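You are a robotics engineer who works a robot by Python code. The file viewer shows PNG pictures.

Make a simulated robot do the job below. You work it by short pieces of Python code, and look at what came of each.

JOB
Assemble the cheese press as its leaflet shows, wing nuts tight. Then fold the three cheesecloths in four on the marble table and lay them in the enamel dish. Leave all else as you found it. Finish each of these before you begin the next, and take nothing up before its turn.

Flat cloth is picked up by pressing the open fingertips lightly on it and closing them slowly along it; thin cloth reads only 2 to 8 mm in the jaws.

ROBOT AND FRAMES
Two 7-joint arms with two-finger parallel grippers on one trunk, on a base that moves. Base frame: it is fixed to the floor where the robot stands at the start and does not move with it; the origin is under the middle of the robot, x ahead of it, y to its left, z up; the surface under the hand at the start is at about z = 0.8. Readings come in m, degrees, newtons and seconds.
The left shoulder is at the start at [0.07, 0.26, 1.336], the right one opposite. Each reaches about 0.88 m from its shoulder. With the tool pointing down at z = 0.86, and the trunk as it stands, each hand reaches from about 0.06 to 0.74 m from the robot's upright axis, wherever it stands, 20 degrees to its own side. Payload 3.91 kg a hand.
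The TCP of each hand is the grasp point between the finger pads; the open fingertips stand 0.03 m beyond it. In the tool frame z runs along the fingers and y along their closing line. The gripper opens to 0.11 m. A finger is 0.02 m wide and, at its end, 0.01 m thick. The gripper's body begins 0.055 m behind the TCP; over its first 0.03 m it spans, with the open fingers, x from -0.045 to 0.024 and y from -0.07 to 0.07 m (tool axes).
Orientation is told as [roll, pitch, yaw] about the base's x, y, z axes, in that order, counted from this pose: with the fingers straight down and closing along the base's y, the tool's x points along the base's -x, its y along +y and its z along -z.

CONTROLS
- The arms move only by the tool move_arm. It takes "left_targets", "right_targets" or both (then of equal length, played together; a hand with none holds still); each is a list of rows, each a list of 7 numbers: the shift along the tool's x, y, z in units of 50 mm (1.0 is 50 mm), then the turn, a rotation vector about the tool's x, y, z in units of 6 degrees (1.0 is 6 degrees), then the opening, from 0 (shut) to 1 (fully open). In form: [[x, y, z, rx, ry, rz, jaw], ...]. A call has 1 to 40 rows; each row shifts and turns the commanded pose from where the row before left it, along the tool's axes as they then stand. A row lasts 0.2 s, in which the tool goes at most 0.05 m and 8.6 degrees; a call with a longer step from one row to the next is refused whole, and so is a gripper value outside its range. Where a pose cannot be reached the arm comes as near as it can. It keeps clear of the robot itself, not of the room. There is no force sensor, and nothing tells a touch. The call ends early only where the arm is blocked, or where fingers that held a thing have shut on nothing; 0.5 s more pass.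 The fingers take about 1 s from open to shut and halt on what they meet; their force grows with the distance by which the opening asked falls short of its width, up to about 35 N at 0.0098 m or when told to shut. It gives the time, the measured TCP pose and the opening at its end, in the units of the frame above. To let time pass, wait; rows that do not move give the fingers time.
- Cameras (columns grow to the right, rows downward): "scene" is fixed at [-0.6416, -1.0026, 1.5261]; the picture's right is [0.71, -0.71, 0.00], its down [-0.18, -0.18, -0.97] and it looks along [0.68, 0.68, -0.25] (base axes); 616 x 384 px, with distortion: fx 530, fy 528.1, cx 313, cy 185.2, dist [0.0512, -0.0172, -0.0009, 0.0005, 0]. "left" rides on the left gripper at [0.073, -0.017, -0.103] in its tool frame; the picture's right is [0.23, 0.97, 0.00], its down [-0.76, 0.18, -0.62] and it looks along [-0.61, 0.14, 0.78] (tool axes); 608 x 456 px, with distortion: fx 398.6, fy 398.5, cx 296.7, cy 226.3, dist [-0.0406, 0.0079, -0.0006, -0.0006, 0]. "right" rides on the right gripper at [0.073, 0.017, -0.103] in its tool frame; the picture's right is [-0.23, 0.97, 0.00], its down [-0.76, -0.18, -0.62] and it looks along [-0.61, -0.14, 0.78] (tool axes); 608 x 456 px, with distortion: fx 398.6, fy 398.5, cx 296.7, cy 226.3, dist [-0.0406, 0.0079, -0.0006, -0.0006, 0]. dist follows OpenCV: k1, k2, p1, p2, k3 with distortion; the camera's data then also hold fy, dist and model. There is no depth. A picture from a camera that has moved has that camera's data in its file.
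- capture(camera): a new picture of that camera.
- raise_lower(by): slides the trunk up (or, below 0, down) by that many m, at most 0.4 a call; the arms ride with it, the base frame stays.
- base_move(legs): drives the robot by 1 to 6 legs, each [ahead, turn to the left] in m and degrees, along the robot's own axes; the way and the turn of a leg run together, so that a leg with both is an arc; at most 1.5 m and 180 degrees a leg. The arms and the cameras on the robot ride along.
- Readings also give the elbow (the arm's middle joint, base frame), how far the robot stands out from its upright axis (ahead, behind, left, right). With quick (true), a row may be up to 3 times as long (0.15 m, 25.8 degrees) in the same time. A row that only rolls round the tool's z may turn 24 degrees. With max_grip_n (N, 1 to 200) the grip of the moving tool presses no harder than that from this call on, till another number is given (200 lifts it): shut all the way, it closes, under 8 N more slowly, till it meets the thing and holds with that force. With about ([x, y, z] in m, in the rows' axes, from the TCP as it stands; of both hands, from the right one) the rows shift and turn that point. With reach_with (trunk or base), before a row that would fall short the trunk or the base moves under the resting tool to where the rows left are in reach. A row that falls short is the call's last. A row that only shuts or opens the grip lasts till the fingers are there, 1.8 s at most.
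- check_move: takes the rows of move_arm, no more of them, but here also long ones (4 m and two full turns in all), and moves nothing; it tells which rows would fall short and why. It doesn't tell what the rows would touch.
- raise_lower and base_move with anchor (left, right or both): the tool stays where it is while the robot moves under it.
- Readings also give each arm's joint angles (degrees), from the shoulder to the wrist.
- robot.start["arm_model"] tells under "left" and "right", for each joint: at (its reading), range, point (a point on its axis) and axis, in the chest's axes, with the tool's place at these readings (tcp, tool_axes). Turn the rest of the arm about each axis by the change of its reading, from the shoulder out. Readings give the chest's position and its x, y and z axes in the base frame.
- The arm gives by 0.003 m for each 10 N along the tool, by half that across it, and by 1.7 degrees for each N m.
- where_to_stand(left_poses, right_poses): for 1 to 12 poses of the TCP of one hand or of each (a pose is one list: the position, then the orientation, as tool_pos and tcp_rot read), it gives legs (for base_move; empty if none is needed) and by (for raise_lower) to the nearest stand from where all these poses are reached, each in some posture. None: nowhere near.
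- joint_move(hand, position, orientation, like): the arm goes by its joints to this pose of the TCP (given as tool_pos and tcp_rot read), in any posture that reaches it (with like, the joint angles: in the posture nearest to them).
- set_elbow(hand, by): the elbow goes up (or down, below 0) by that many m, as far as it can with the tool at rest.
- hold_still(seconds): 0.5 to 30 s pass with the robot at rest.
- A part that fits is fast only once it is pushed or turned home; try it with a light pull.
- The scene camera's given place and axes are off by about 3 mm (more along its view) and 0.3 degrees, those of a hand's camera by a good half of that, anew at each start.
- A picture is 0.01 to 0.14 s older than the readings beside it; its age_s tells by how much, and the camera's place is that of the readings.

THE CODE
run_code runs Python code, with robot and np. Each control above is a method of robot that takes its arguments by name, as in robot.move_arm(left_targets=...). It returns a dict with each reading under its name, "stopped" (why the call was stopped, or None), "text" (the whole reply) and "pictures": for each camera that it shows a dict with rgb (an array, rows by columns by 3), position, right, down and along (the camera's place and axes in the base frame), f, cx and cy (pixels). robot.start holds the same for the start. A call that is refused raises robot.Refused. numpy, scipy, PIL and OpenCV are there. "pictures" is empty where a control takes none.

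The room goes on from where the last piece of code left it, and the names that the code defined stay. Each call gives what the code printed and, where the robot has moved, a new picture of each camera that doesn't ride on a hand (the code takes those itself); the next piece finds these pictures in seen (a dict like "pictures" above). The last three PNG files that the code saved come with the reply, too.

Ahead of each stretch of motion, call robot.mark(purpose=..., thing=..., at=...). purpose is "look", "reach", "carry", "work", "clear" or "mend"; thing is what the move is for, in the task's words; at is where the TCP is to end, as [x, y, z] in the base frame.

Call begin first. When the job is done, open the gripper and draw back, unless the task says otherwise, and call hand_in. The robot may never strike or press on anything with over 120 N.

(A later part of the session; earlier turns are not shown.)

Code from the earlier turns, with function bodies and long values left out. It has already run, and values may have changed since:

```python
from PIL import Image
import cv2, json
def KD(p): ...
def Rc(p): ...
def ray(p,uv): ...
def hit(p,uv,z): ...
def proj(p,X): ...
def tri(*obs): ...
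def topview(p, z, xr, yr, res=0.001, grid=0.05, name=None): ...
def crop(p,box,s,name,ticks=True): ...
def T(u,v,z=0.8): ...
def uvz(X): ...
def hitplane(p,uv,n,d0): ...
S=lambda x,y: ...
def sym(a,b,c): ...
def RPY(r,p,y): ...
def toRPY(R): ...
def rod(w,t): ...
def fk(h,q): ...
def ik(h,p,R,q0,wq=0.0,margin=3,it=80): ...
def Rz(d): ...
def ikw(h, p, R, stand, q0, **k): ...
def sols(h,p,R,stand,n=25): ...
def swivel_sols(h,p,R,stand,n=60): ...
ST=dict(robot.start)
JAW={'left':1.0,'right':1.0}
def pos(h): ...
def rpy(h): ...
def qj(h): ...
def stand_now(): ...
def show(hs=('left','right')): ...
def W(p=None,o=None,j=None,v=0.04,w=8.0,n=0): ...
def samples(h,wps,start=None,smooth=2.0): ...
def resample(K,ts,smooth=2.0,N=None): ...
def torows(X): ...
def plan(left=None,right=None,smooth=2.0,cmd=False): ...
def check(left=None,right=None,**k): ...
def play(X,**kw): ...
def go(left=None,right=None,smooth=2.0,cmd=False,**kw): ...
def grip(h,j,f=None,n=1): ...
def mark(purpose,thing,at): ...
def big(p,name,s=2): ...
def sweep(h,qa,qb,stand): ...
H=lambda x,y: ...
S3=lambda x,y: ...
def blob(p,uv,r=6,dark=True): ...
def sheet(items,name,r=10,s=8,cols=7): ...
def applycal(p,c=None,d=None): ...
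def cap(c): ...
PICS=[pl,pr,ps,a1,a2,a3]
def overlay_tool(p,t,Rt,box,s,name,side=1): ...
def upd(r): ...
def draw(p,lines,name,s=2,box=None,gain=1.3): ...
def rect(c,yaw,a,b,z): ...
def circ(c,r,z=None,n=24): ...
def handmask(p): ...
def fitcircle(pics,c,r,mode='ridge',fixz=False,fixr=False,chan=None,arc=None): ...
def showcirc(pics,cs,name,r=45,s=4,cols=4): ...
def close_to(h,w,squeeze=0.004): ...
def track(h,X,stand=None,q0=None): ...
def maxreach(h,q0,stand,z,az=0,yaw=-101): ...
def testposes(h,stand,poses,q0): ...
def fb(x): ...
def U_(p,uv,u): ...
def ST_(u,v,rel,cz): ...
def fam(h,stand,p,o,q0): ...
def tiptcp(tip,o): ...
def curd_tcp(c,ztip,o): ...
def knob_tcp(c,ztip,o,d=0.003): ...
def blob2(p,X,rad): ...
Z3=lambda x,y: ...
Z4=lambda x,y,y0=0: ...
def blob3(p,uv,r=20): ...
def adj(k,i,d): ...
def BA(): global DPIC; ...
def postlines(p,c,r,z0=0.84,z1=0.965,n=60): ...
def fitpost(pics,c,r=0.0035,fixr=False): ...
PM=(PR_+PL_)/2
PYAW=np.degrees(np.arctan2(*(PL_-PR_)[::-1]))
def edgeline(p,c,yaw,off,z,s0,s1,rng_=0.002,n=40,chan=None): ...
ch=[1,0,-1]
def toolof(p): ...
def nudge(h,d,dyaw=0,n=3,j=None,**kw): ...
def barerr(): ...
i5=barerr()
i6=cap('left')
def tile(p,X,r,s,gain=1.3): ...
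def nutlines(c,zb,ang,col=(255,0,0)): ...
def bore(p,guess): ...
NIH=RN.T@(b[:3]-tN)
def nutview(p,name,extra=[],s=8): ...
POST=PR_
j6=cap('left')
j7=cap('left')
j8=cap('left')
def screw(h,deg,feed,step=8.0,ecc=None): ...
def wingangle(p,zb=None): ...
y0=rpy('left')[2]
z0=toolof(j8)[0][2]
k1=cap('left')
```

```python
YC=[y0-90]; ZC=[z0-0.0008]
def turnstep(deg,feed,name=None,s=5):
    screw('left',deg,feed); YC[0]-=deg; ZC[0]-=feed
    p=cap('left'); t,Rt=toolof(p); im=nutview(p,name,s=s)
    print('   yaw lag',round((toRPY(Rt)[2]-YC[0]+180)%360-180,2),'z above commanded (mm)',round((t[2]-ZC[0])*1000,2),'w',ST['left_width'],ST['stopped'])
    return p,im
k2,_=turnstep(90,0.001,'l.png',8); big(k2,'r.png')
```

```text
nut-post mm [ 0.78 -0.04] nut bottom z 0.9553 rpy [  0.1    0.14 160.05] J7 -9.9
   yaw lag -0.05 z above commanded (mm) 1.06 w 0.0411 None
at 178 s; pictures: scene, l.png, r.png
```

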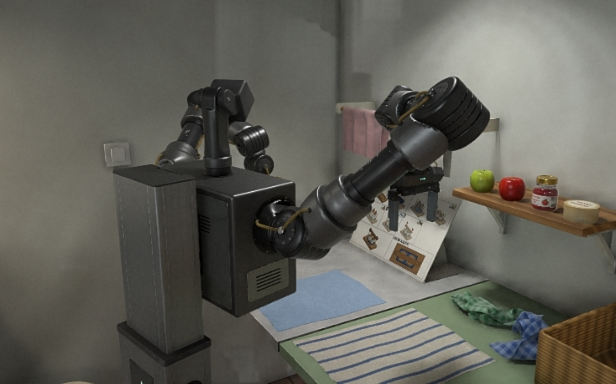

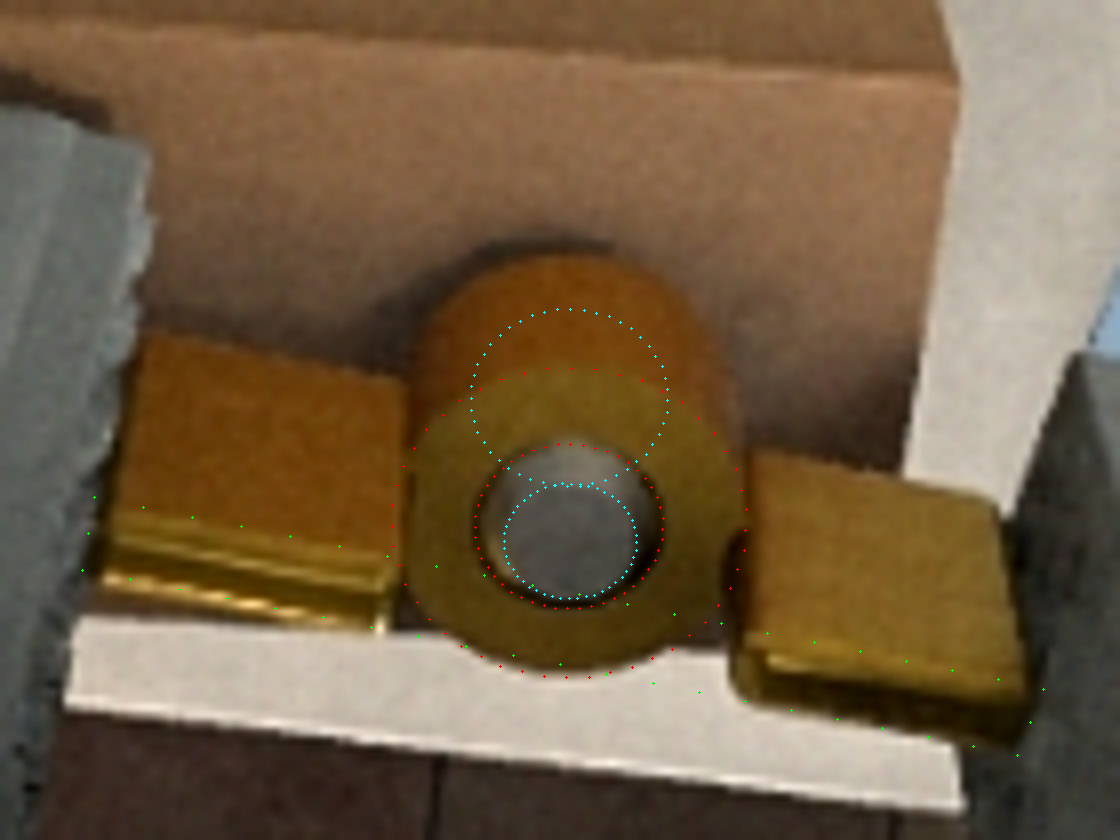

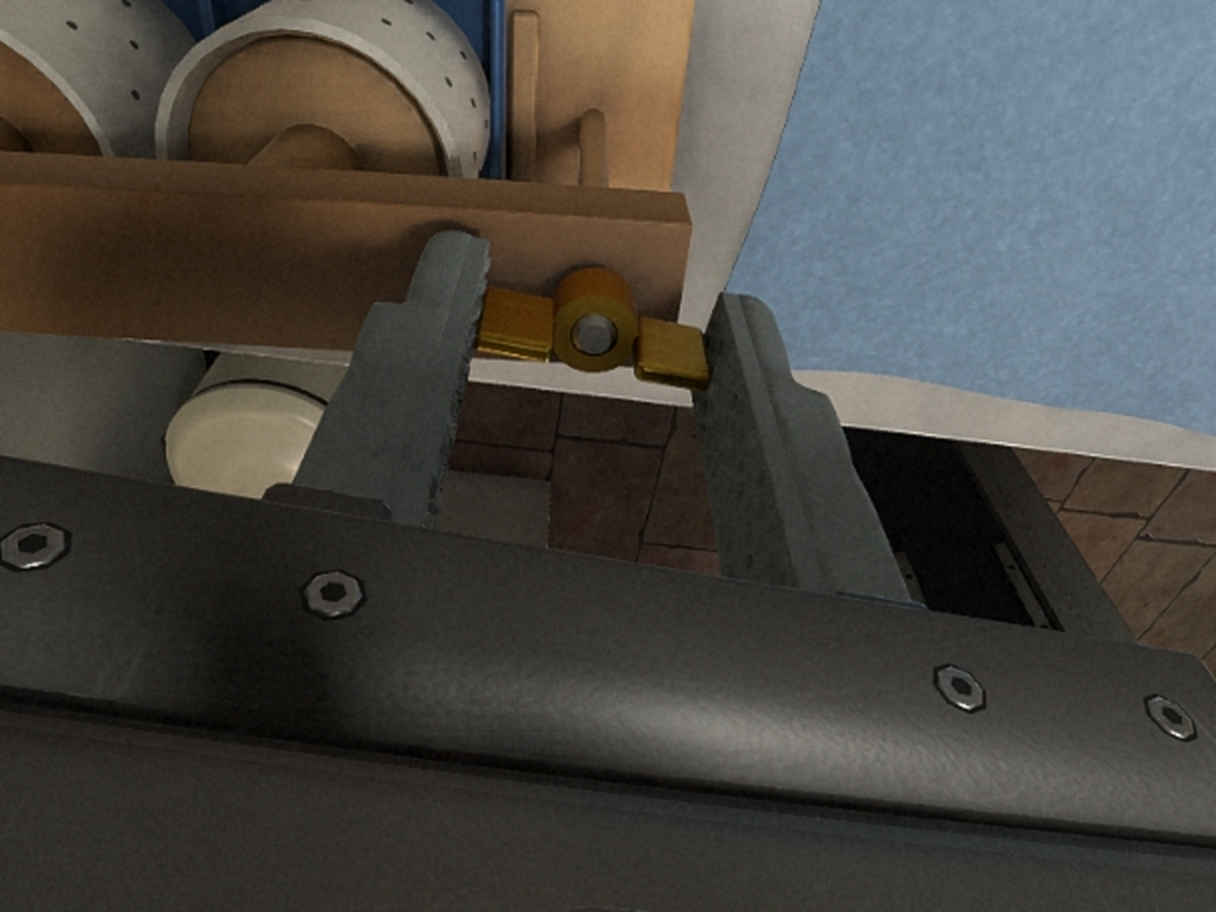

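```python
def barz(p,s0,s1,z=0.9535):
    a=edgeline(p,PM,PYAW,0.0159,z,s0,s1,rng_=0.0018); b=edgeline(p,PM,PYAW,-0.0159,z,s0,s1,rng_=0.0018); sm=(s0+s1)/2
    wa=a[0]+np.radians(a[1])*sm*1000; wb=b[0]+np.radians(b[1])*sm*1000; h=p['position'][2]-z
    return round(p['position'][2]-h*31.87/(wa-wb),4),round((wa+wb)/2,2),a,b
print(barz(k1,-0.10,-0.065)); print(barz(i5,-0.05,0.035)); print(barz(i6,-0.09,0.05))
print(tri((k2,H(692,222)),(j8,(proj(j8,toolof(j8)[0]+toolof(j8)[1]@NIH)[0].astype(int)+[-70+(218+.5)/8-.5,-65+(622+.5)/8-.5]))))
k3,_=turnstep(150,0.0002,'l.png',8); big(k3,'r.png')
```

```text
(np.float64(0.9515), np.float64(-0.34), array([15.67,  0.21,  0.03, 40.  ]), array([-15.61,   0.3 ,   0.02,  40.  ]))
(np.float64(0.9531), np.float64(-0.02), array([15.87, -0.01,  0.11, 38.  ]), array([-15.92,  -0.14,   0.06,  40.  ]))
(np.float64(0.9535), np.float64(-0.29), array([15.69,  0.15,  0.33, 36.  ]), array([-16.15,   0.22,   0.07,  33.  ]))
(array([0.3851, 0.2263, 0.9512]), [0.0002, 0.0002])
nut-post mm [ 0.16 -0.3 ] nut bottom z 0.9547 rpy [ 0.02  0.03 10.23] J7 -159.0
   yaw lag 0.13 z above commanded (mm) 0.67 w 0.0411 None
at 182 s; pictures: scene, l.png, r.png
```

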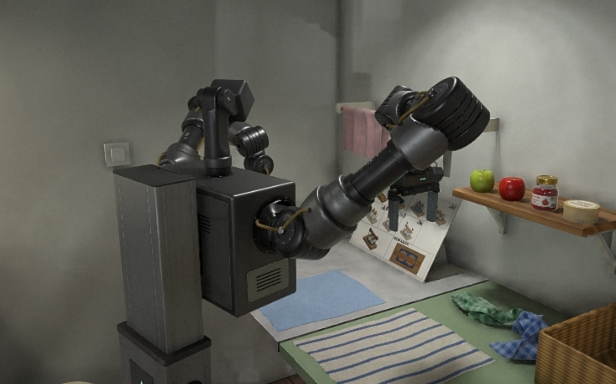

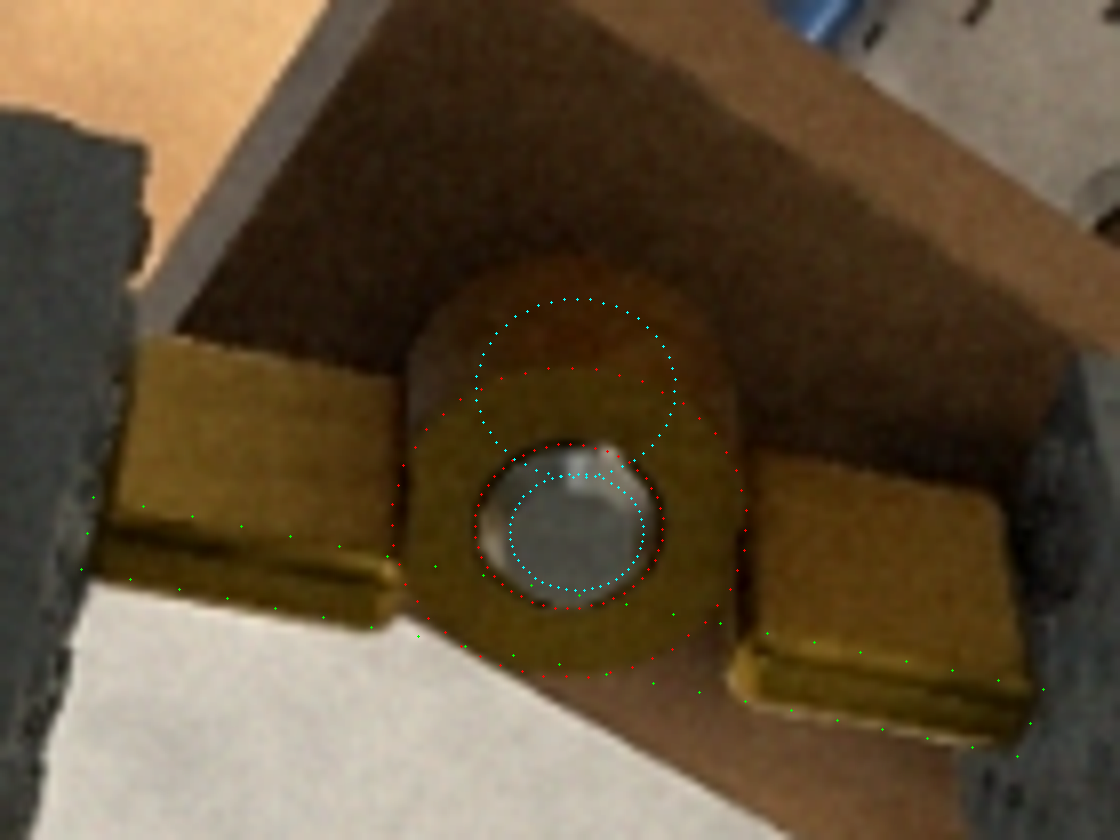

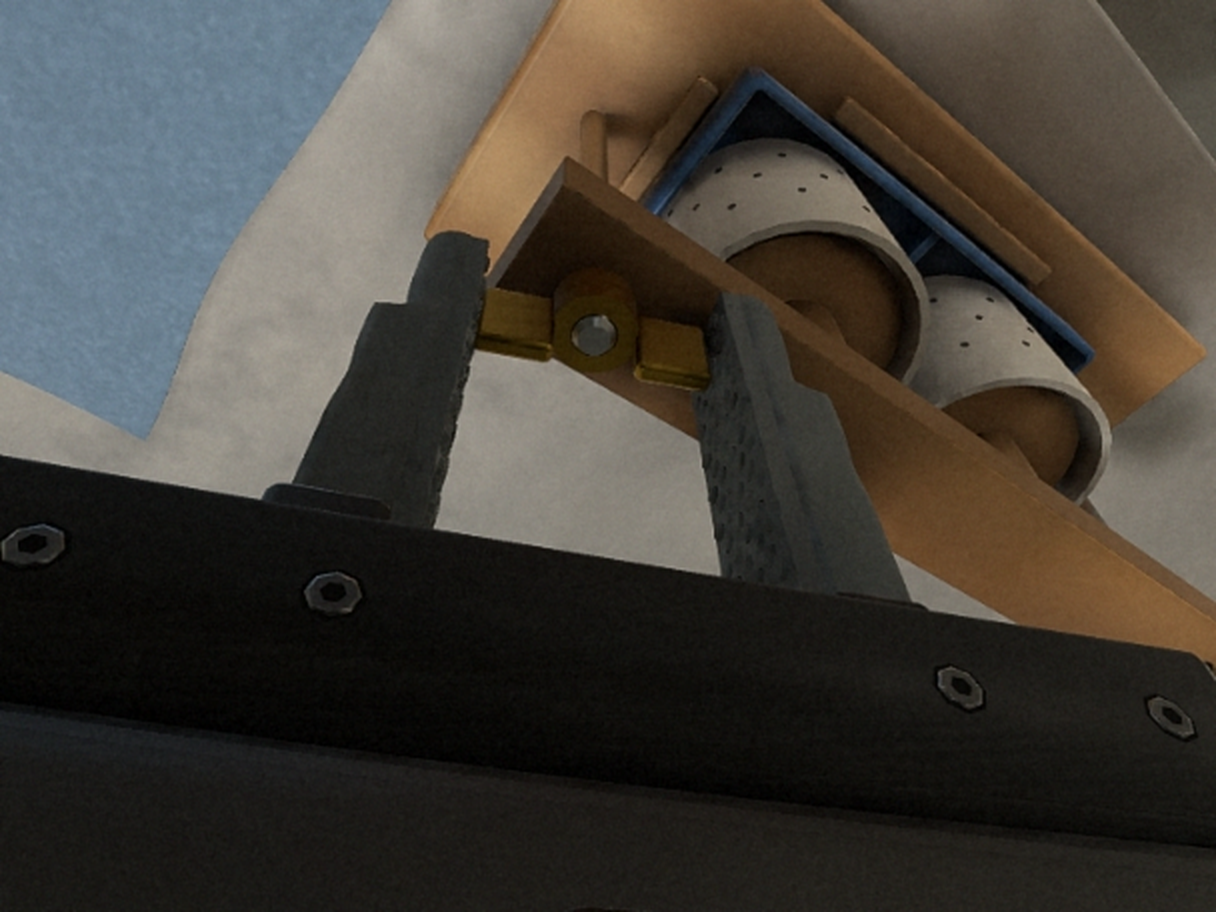

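```python
JN=(0.041-0.0065)/0.11
def roll(h,deg,step,j=None):   # + = clockwise seen from above
    n=int(np.ceil(abs(deg)/step)); j=JAW[h] if j is None else j
    w=np.ones(n)
    r=upd(robot.move_arm(**{h+'_targets':[[0,0,0,0,0,float(deg/n/6),j] for _ in range(n)]})); JAW[h]=j
    if r['stopped'] or 'short' in r['text']: print('!!',r['text'])
def regrip(dz=0.0,back=180):
    rows=[[0,0,0,0,0,0,0.53]]+[[0,0,0,0,0,-back/8/6,0.53]]*8+[[0,0,dz/0.05,0,0,0,0.42],[0,0,0,0,0,0,0.39],[0,0,0,0,0,0,JN]]
    r=upd(robot.move_arm(left_targets=rows)); JAW['left']=JN; YC[0]+=back; ZC[0]-=dz
    if r['stopped'] or 'short' in r['text']: print('!!',r['text'])
def nutstate(p):
    # hub top height and wing twist from the two wings' positions are read by eye from the picture; here: pose lag
    t,Rt=toolof(p); print('  tcp-post',((t[:2]-POST)*1000).round(2),'z',t[2].round(4),'yaw lag',round((toRPY(Rt)[2]-YC[0]+180)%360-180,2),'z-cmd',round((t[2]-ZC[0])*1000,2),'w',ST['left_width'],'J7',qj('left')[6])
def nuttile(p,s=4):
    im=np.clip(p['rgb'][115:215,225:370].astype(float)*1.4,0,255).astype(np.uint8); return cv2.resize(im,None,fx=s,fy=s,interpolation=cv2.INTER_CUBIC)
def tiles(ims,name,cols=2):
    ims=list(ims)
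    while len(ims)%cols: ims.append(np.zeros_like(ims[0]))
    Image.fromarray(np.vstack([np.hstack(ims[i:i+cols]) for i in range(0,len(ims),cols)])).save(name)
ims=[]
for k in range(2):
    regrip(0.0 if k==0 else 0.0007); p=cap('left'); nutstate(p); ims.append(nuttile(p))
    roll('left',180,15); YC[0]-=180; p=cap('left'); nutstate(p); ims.append(nuttile(p))
tiles(ims,'l.png'); big(p,'r.png'); k4=p
```

```text
tcp-post [ 0.28 -0.14] z 0.9876 yaw lag 0.17 z-cmd -0.5 w 0.0411 J7 20.2
  tcp-post [ 0.04 -0.04] z 0.9871 yaw lag 0.26 z-cmd -0.96 w 0.0411 J7 -159.0
  tcp-post [0.36 0.22] z 0.9884 yaw lag 0.08 z-cmd 0.99 w 0.0411 J7 20.0
  tcp-post [-1.16 -0.22] z 0.9876 yaw lag -0.1 z-cmd 0.19 w 0.0411 J7 -159.1
at 196 s; pictures: scene, l.png, r.png
```

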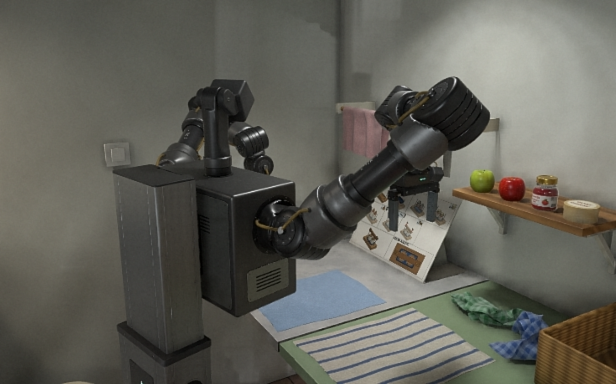

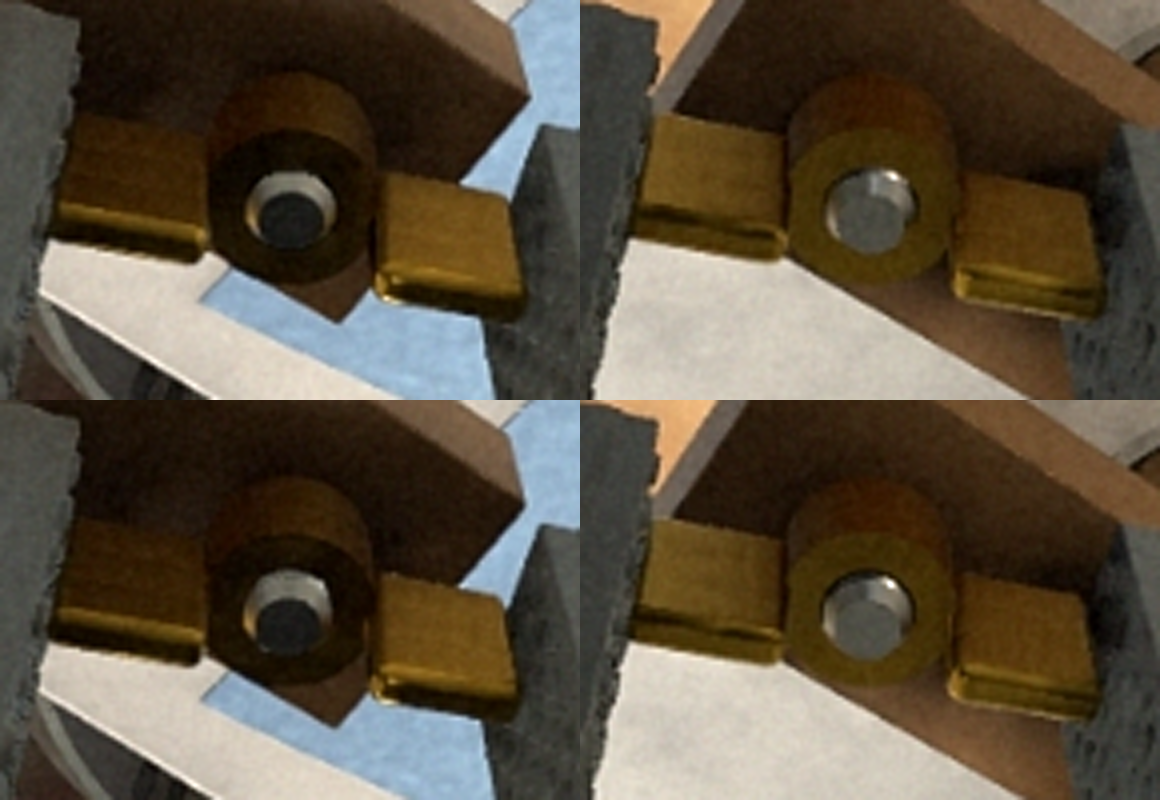

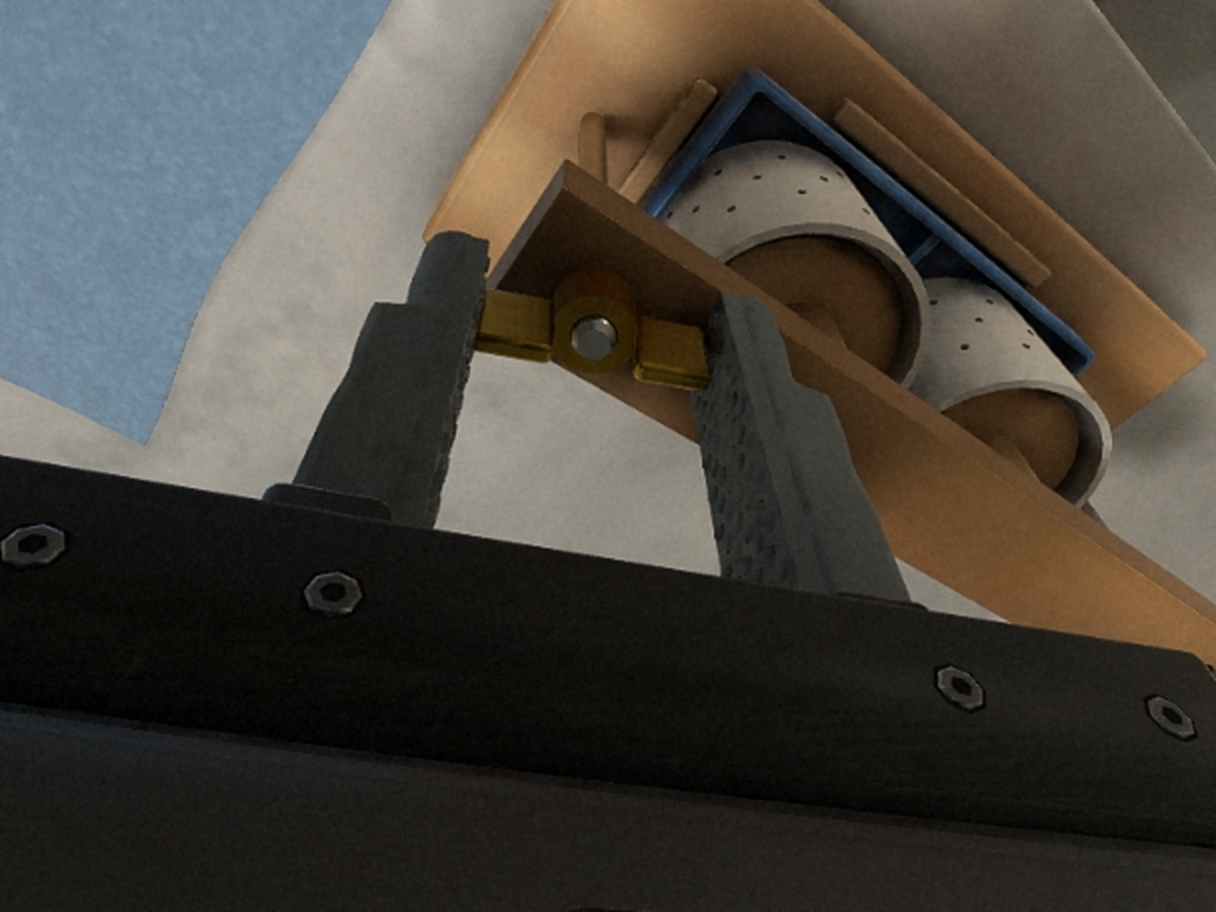

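```python
TURN=[690]; Z0N=[0.956]; PITCH=0.00135
def nutaxis(p):
    t,Rt=toolof(p); zh=Z0N[0]-TURN[0]/360*PITCH+0.0118
    g=t+Rt@np.array([-0.0003,0,t[2]-zh])
    b=fitcircle([p],g,0.00425,mode='out',fixz=True,fixr=True,chan=[1,0,-1]); return Rt.T@(b[:3]-t),b
def stroke(deg,tag=''):
    p=cap('left'); e,b=nutaxis(p); 
    ecc=np.array([np.clip(e[0],-0.0015,0.0015),np.clip(e[1],-0.0005,0.0005),0])
    y0=toRPY(toolof(p)[1])[2]; z0=toolof(p)[0][2]
    screw('left',deg,PITCH*deg/360,ecc=ecc); TURN[0]+=deg; YC[0]-=deg
    q=cap('left'); e2,b2=nutaxis(q); t,Rt=toolof(q)
    print(tag,'turn',TURN[0],'ecc',(e*1000).round(2),'->',(e2*1000).round(2),'axis-post',((b2[:2]-POST)*1000).round(2),'yaw short',round((toRPY(Rt)[2]-y0+deg+180)%360-180,2),'dz',round((t[2]-z0)*1000,2),'w',ST['left_width'],'J7',qj('left')[6])
    return p,q
regrip(0.0007); p,q=stroke(180); k5=q
tiles([nuttile(p),nuttile(q)],'l.png'); big(q,'r.png')
```

```text
turn 870 ecc [-1.18  1.38 22.46] -> [-0.71 -0.14 22.51] axis-post [-0.47 -0.38] yaw short -0.22 dz -0.62 w 0.0411 J7 -158.2
at 205 s; pictures: scene, l.png, r.png
```

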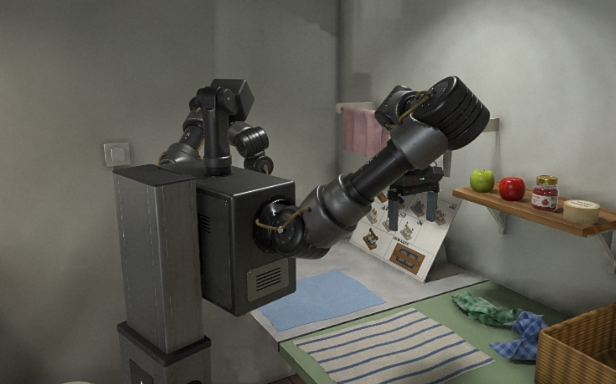

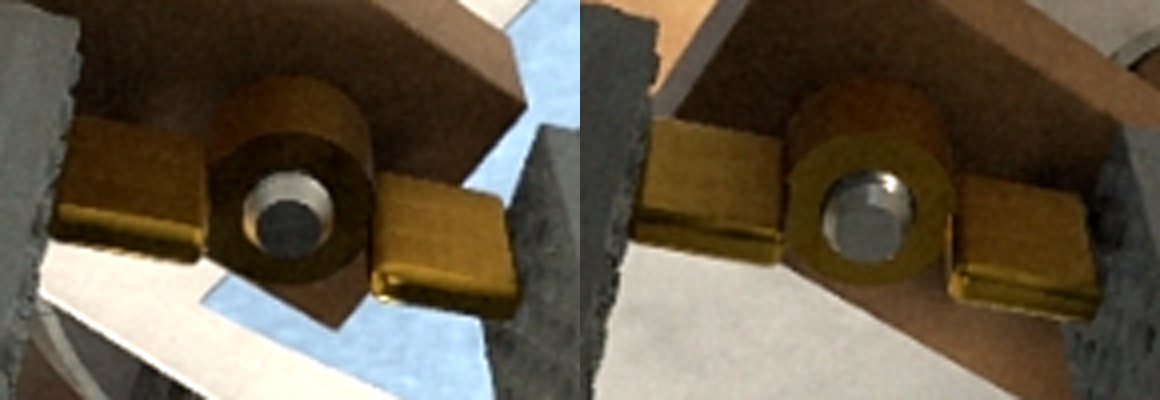

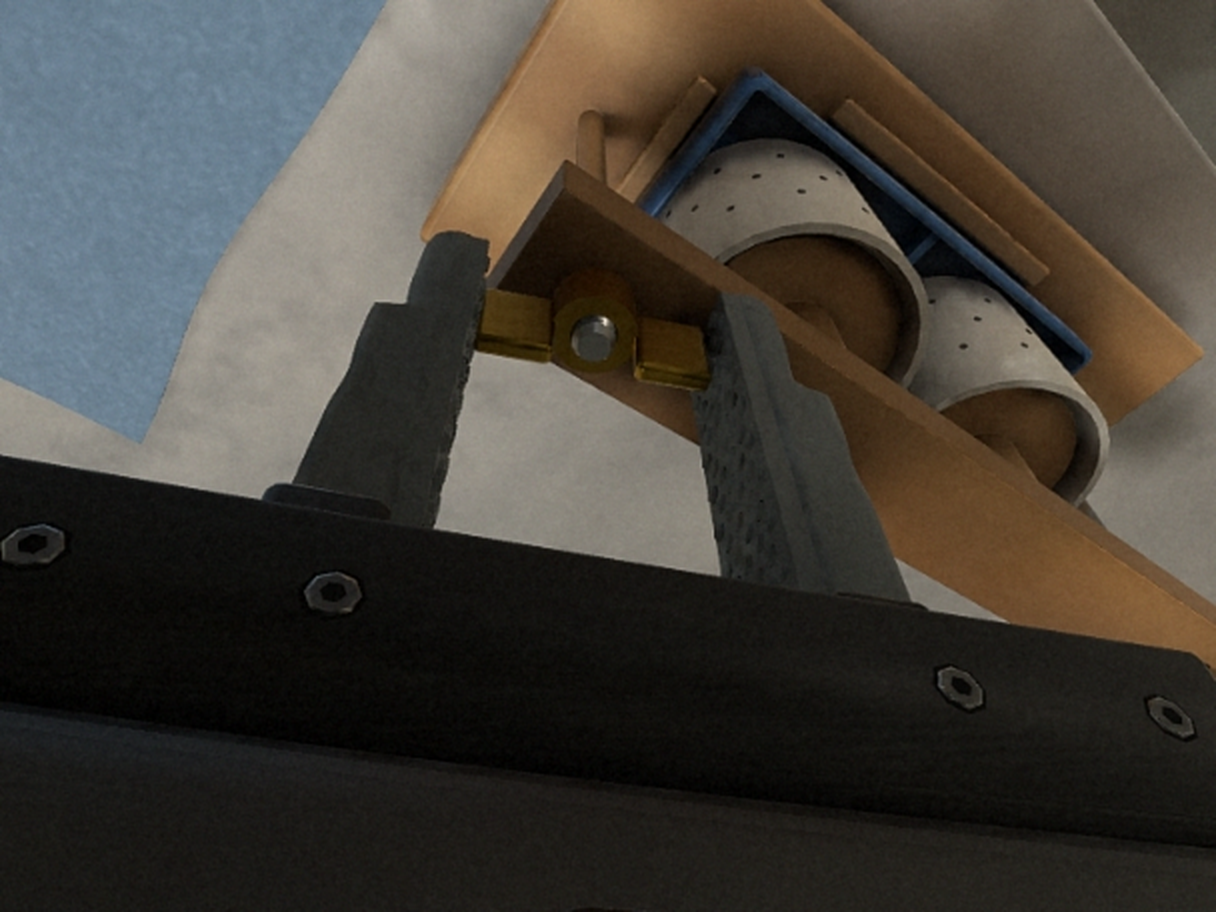

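```python
def yawnow(): 
    p=cap('left'); t,Rt=toolof(p); return toRPY(Rt)[2],t,p
def steps(total,step=30,lim=0.55):
    y0,t0,p=yawnow(); done=0; ims=[nuttile(p,3)]
    while done<total-1e-6:
        roll('left',step,10); done+=step; TURN[0]+=step
        y,t,p=yawnow(); lag=(y-y0+done+180)%360-180; ims.append(nuttile(p,3))
        print(f'  turn {TURN[0]} lag {lag:.2f} dz {(t[2]-t0[2])*1000:.2f} w {ST["left_width"]} J7 {qj("left")[6]} tcp-post {((t[:2]-POST)*1000).round(1)}')
        if lag>lim or abs(ST['left_width']-0.0411)>0.0008: print('  resistance'); return True,ims,p
    return False,ims,p
regrip(0.0007); hitit,ims,p=steps(180,45)
tiles(ims,'l.png',3); big(p,'r.png')
```

```text
  turn 915 lag 0.04 dz -0.21 w 0.0411 J7 -23.4 tcp-post [-2.6  0.9]
  turn 960 lag 0.19 dz -0.34 w 0.0411 J7 -67.8 tcp-post [-1.8  0.2]
  turn 1005 lag 0.25 dz -0.54 w 0.0411 J7 -112.5 tcp-post [-0.6 -0.8]
  turn 1050 lag 0.15 dz -0.90 w 0.0411 J7 -157.8 tcp-post [ 0.2 -2. ]
at 215 s; pictures: scene, l.png, r.png
```

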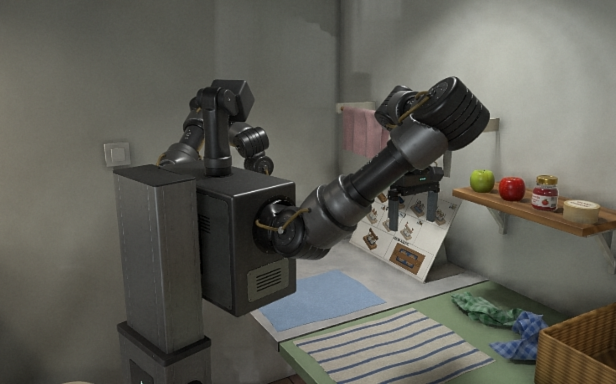

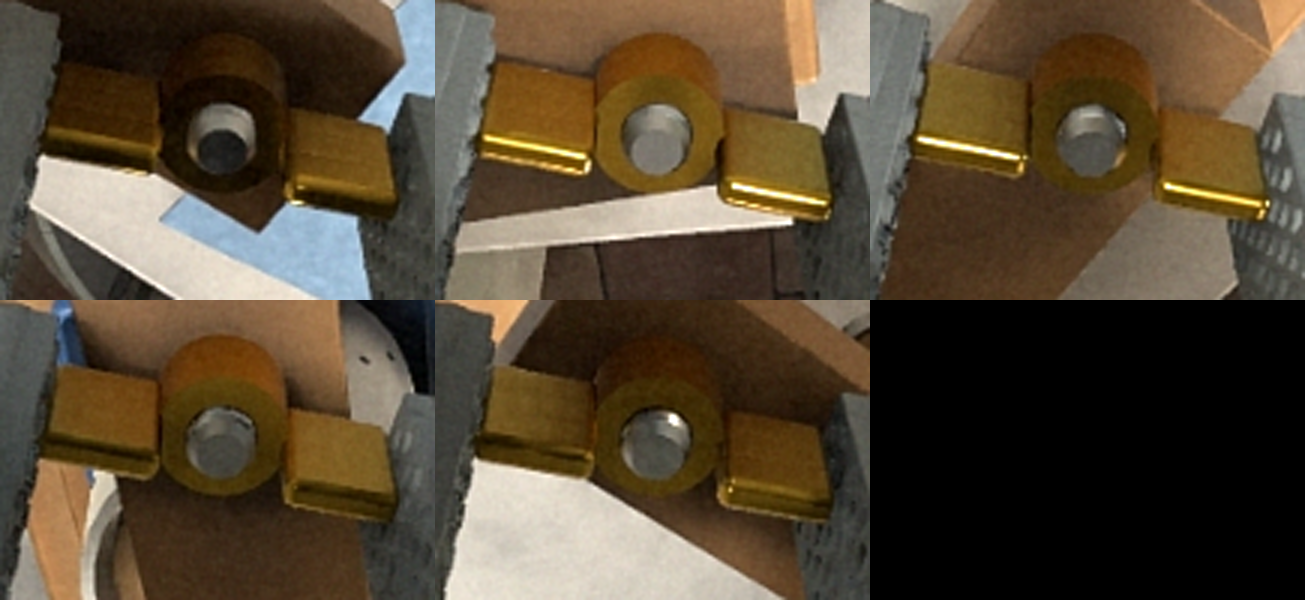

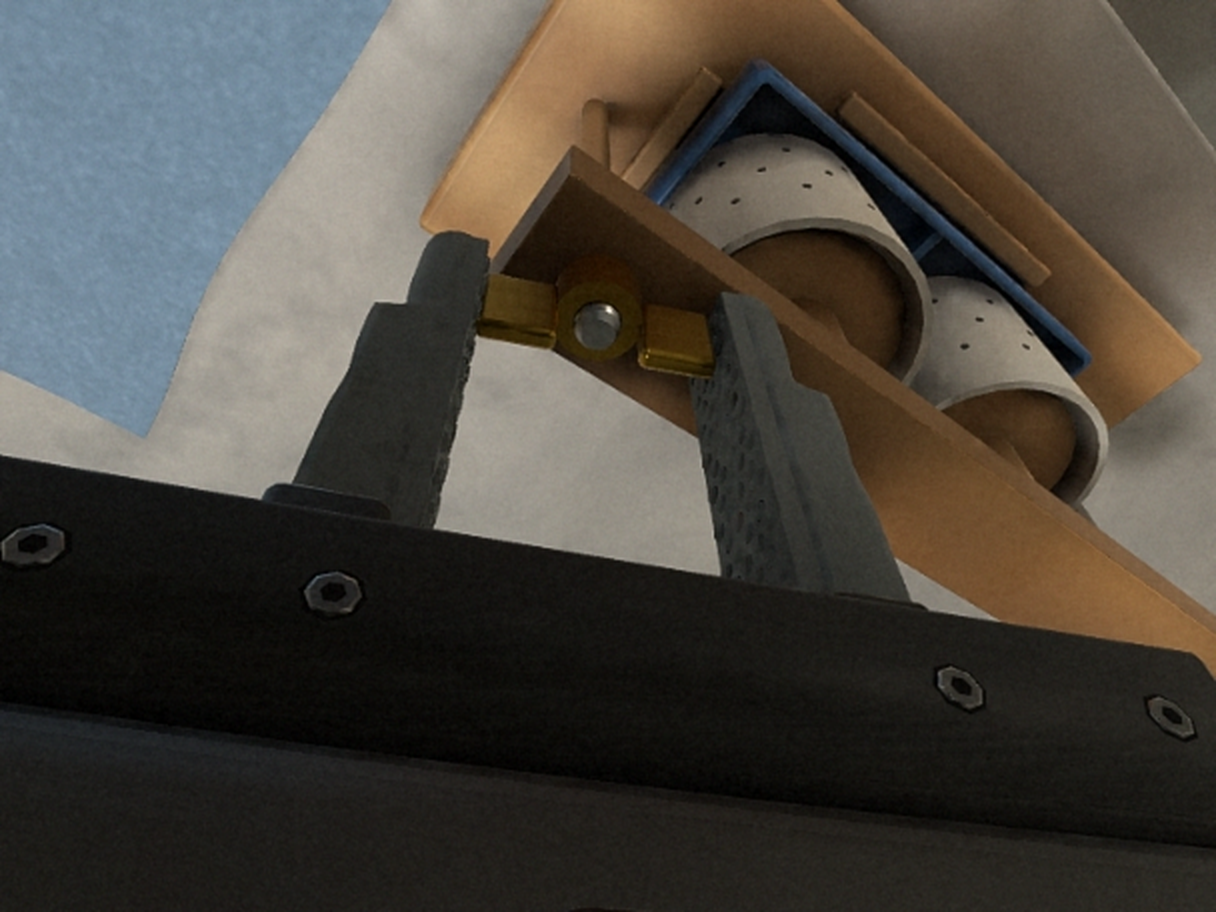

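```python
def regrip2(p,dz=0.0007,back=180,bias=-0.0003):
    global POST
    e,b=nutaxis(p); POST=b[:2].copy(); print('axis',POST.round(4),'ecc',(e*1000).round(2))
    upd(robot.move_arm(left_targets=[[0,0,0,0,0,0,0.53]]+[[0,0,0,0,0,-back/8/6,0.53]]*8)); JAW['left']=0.53
    y,t,q=yawnow(); Rt=toolof(q)[1]; zt=Z0N[0]-TURN[0]/360*PITCH+0.0335
    d=np.r_[POST-t[:2],zt-t[2]]-Rt@np.array([bias,0,0]); print('centre by',(d*1000).round(1)); dl=Rt.T@d/0.05
    upd(robot.move_arm(left_targets=[[*map(float,dl),0,0,0,0.45],[0,0,0,0,0,0,0.39],[0,0,0,0,0,0,JN]])); JAW['left']=JN
regrip2(p); hitit,ims,p=steps(180,30)
tiles(ims,'l.png',3); big(p,'r.png')
```

```text
axis [0.371  0.2442] ecc [ 1.21  0.03 22.39]
centre by [2.1 0.2 0. ]
  turn 1080 lag -0.49 dz -0.10 w 0.0411 J7 -8.7 tcp-post [-0.1 -0.7]
  turn 1110 lag -0.39 dz -0.08 w 0.0411 J7 -38.3 tcp-post [-0.4 -1. ]
  turn 1140 lag -0.37 dz -0.32 w 0.0411 J7 -68.2 tcp-post [-0.8 -1.1]
  turn 1170 lag -0.30 dz -0.42 w 0.0411 J7 -98.2 tcp-post [-0.3 -1.5]
  turn 1200 lag -0.31 dz -0.42 w 0.0411 J7 -127.9 tcp-post [-0.6 -1.2]
  turn 1230 lag -0.39 dz -0.60 w 0.0411 J7 -158.5 tcp-post [-0.5 -0.7]
at 225 s; pictures: scene, l.png, r.png
```

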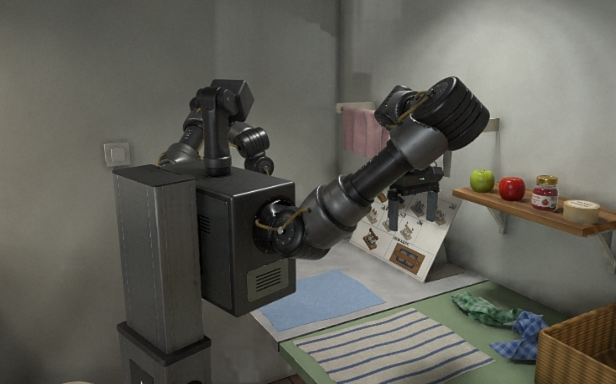

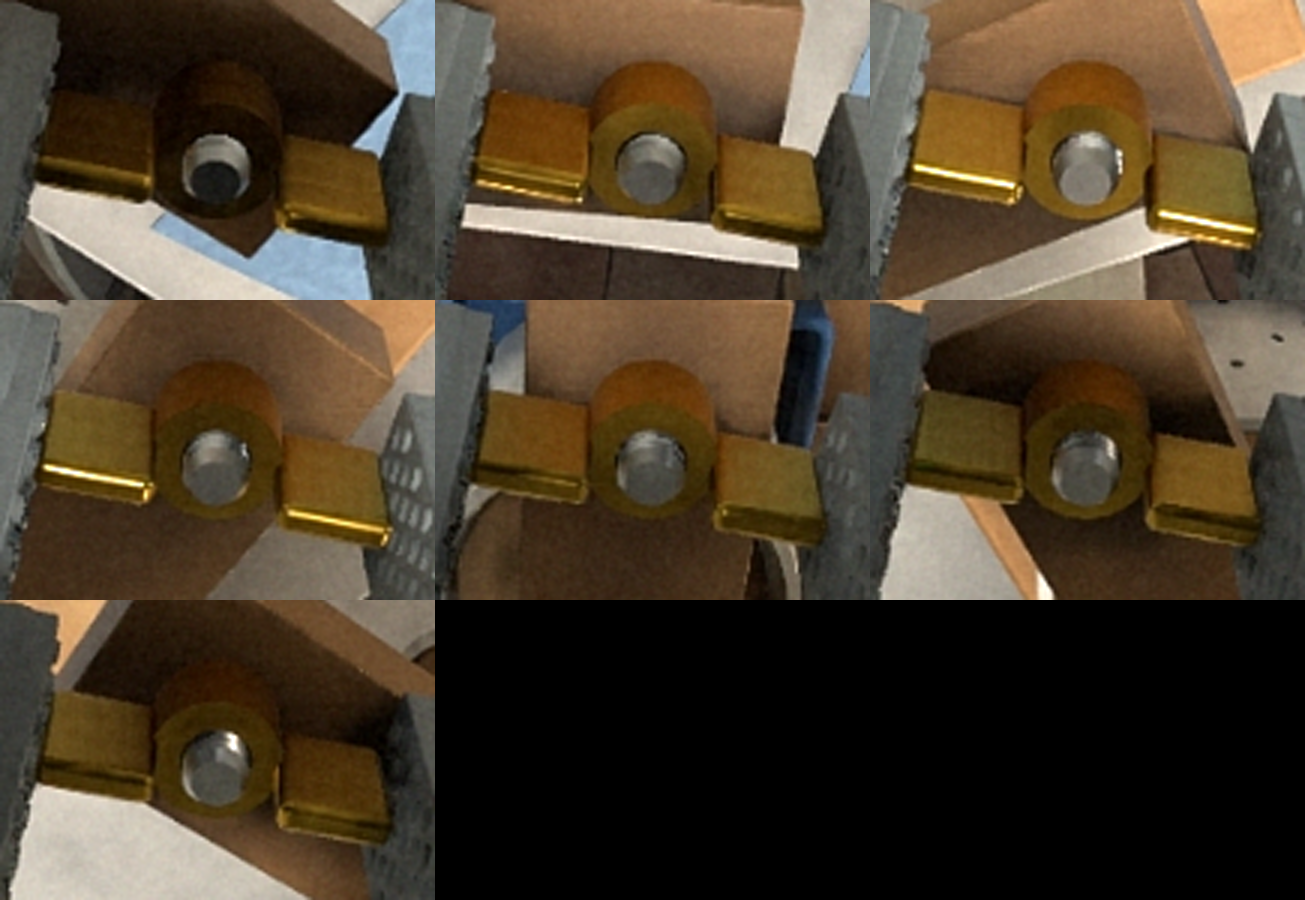

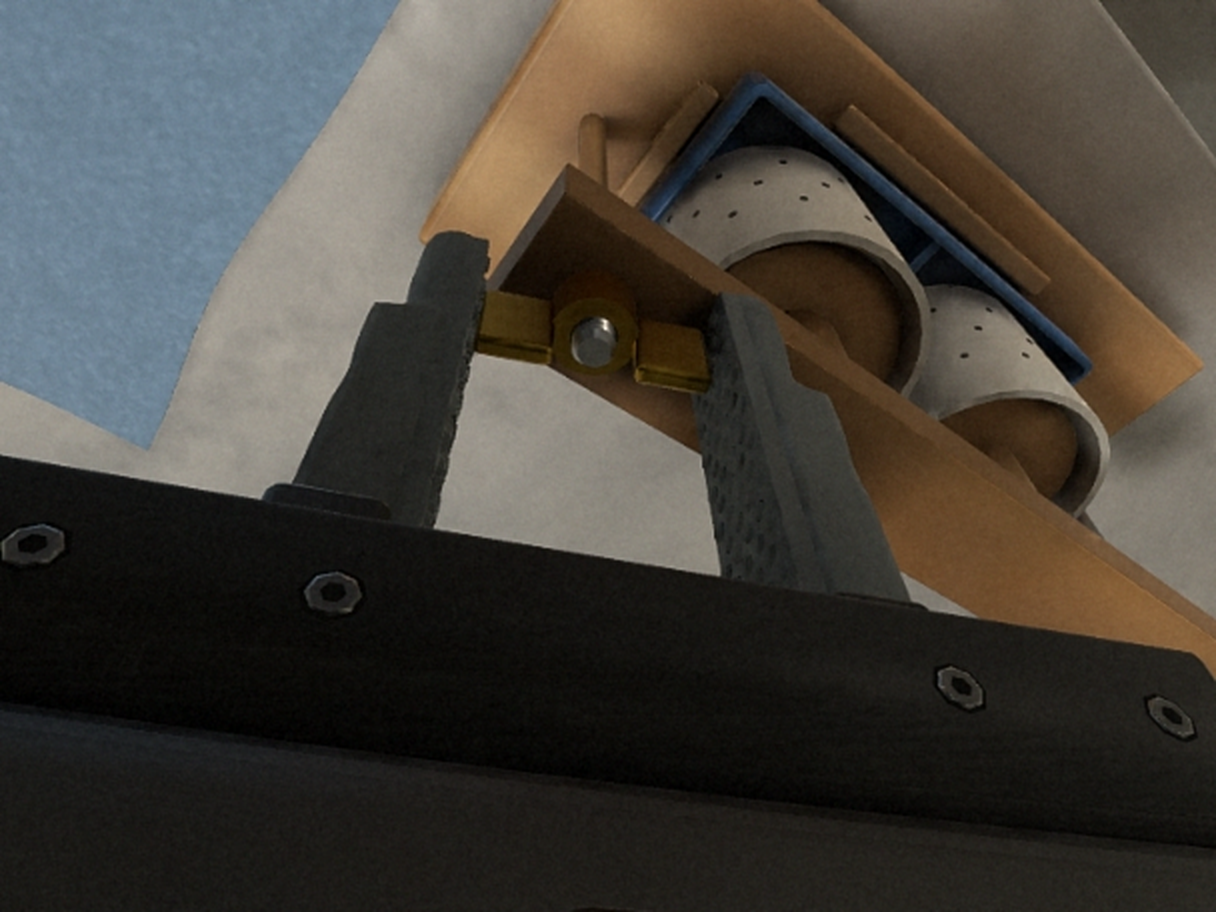

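```python
def steps(total,step=30,lim=0.5):
    y0,t0,p=yawnow(); done=0; ims=[nuttile(p,3)]; l0=None
    while done<total-1e-6:
        roll('left',step,10); done+=step; TURN[0]+=step
        y,t,p=yawnow(); lag=(y-y0+done+180)%360-180; ims.append(nuttile(p,3))
        if l0 is None: l0=min(lag,0.1)
        print(f'  turn {TURN[0]} lag {lag:.2f} dz {(t[2]-t0[2])*1000:.2f} w {ST["left_width"]} J7 {qj("left")[6]} tcp-post {((t[:2]-POST)*1000).round(1)}')
        if lag-l0>lim or abs(ST['left_width']-0.0411)>0.0008: print('  resistance'); return True,ims,p
    return False,ims,p
k6=p
regrip2(p); hitit,ims,p=steps(180,30)
tiles(ims,'l.png',3); big(p,'r.png')
```

```text
axis [0.3728 0.2441] ecc [-2.31  0.13 21.74]
centre by [ 1.5 -0.2 -1.5]
  turn 1260 lag -0.32 dz -0.19 w 0.0411 J7 -9.2 tcp-post [ 0.2 -1.3]
  turn 1290 lag -0.32 dz -0.24 w 0.0411 J7 -38.7 tcp-post [-0.4 -2.1]
  turn 1320 lag -0.11 dz -0.28 w 0.0411 J7 -68.6 tcp-post [-0.6 -2.4]
  turn 1350 lag -0.19 dz -0.41 w 0.0411 J7 -98.5 tcp-post [-0.9 -2.6]
  turn 1380 lag -0.14 dz -0.60 w 0.0411 J7 -128.4 tcp-post [-1.2 -1.9]
  turn 1410 lag -0.05 dz -0.71 w 0.0411 J7 -158.7 tcp-post [-0.5 -1.3]
at 235 s; pictures: scene, l.png, r.png
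```

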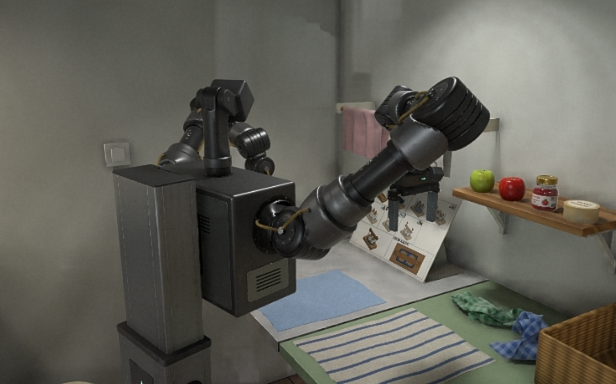

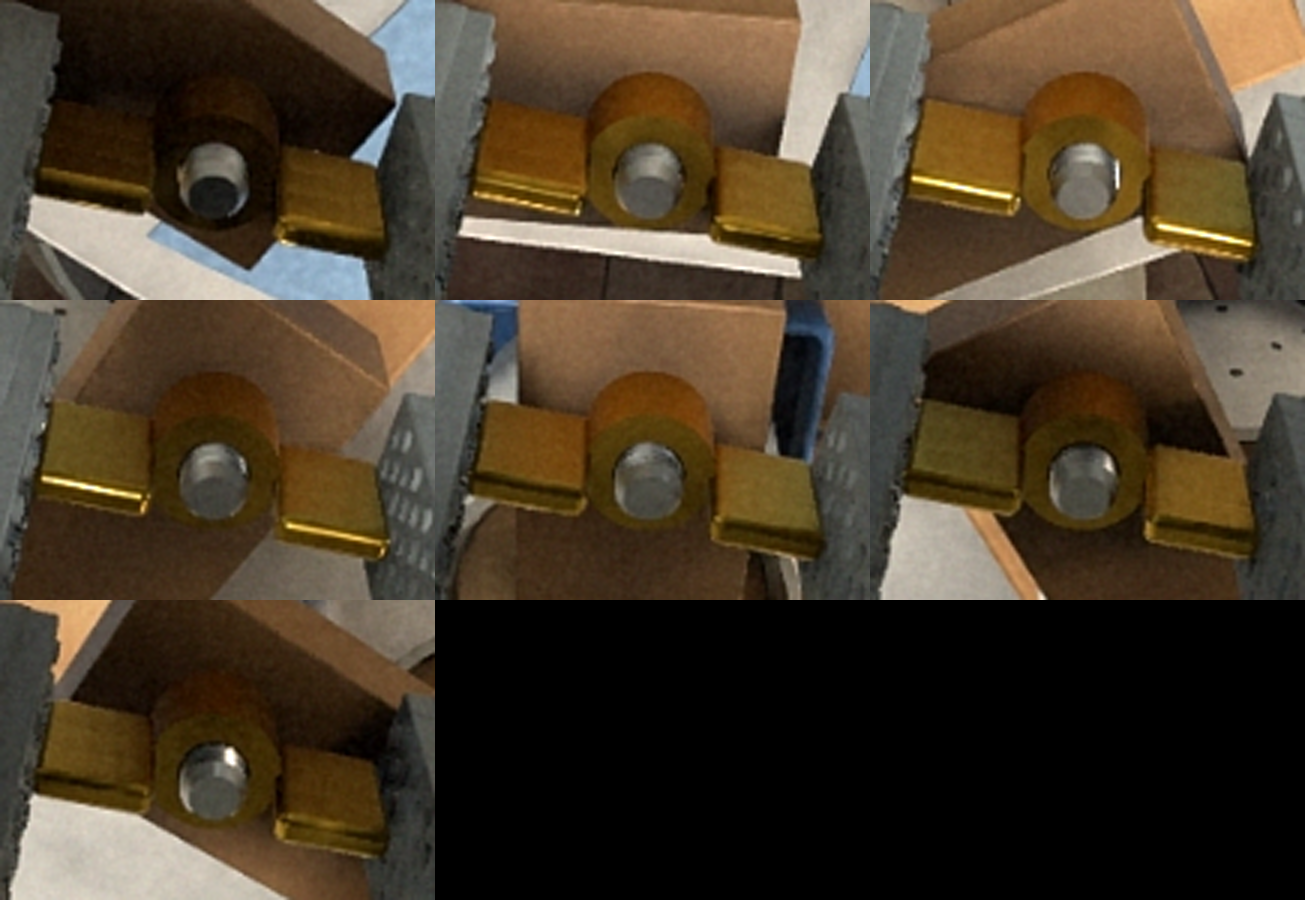

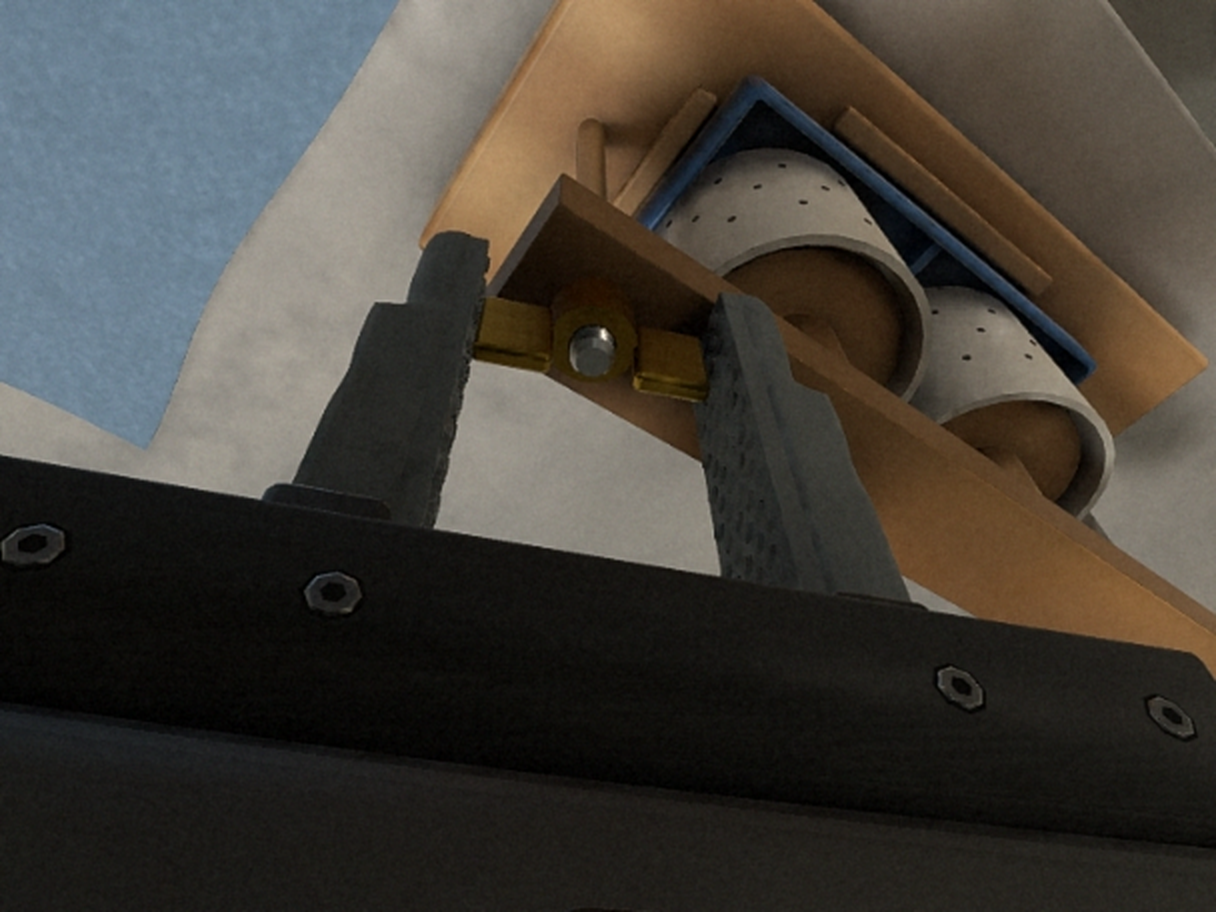

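```python
k7=p; last=PICS[-7:]
def presspose(p,sfar,snear):
    a=edgeline(p,PM,PYAW,0.0647,0.8345,*snear,chan=ch,rng_=0.006); return a
for nm,q in (('k3',k3),('k5',k5),('k6',k6),('k7',k7)):
    print(nm,'base near edge',edgeline(q,PM,PYAW,0.0647,0.8345,-0.05,0.12,chan=ch,rng_=0.005))
def bartop_from_side(q,s0,s1,n=3):
    # near top edge and near bottom edge against the far top edge
    out=[]
    for a,b in ((0.0159,0.952),(-0.0159,0.952)):
        out.append(edgeline(q,PM,PYAW,a,b,s0,s1,rng_=0.0035))
    return out
for nm,q in (('k3',k3),('k5',k5),('k7',k7)): print(nm,bartop_from_side(q,-0.045,0.02))
for q in last: 
    t,Rt=toolof(q); print(toRPY(Rt).round(1),t.round(4))
_=draw(last[1],[(rect(PM,PYAW,0.2486,0.03187,0.9513),(255,0,0))],'l.png',s=3,box=(0,40,400,240))
_=draw(last[4],[(rect(PM,PYAW,0.2486,0.03187,0.9513),(255,0,0))],'r.png',s=3,box=(150,0,450,290))
_=draw(k7,[(rect(PM,PYAW,0.2486,0.03187,0.9513),(255,0,0))],'s.png',s=3,box=(200,40,608,340))
```

```text
k3 base near edge [64.73  0.16  0.05 40.  ]
k5 base near edge [64.83 -0.17  0.04 40.  ]
k6 base near edge [63.19 -0.93  0.04 40.  ]
k7 base near edge [61.8  -0.19  0.05 40.  ]
k3 [array([16.16,  0.72,  0.16, 34.  ]), array([-15.85,   0.23,   0.66,  35.  ])]
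k5 [array([16.2 ,  0.16,  0.24, 39.  ]), array([-15.73,  -0.15,   0.82,  34.  ])]
k7 [array([17.75,  0.2 ,  0.05, 37.  ]), array([-18.31,  -2.79,   0.64,  36.  ])]
[  -0.4   -0.1 -169.8] [0.373  0.2438 0.9842]
[ -0.4  -0.  159.9] [0.373  0.2428 0.984 ]
[ -0.4  -0.3 129.9] [0.3723 0.242  0.984 ]
[ -0.1  -0.3 100.1] [0.3721 0.2417 0.9839]
[-0.  -0.4 70. ] [0.3718 0.2415 0.9838]
[ 0.1 -0.3 40. ] [0.3716 0.2422 0.9836]
[ 0.2  0.1 10.1] [0.3723 0.2428 0.9835]
at 235 s; pictures: l.png, r.png, s.png
```

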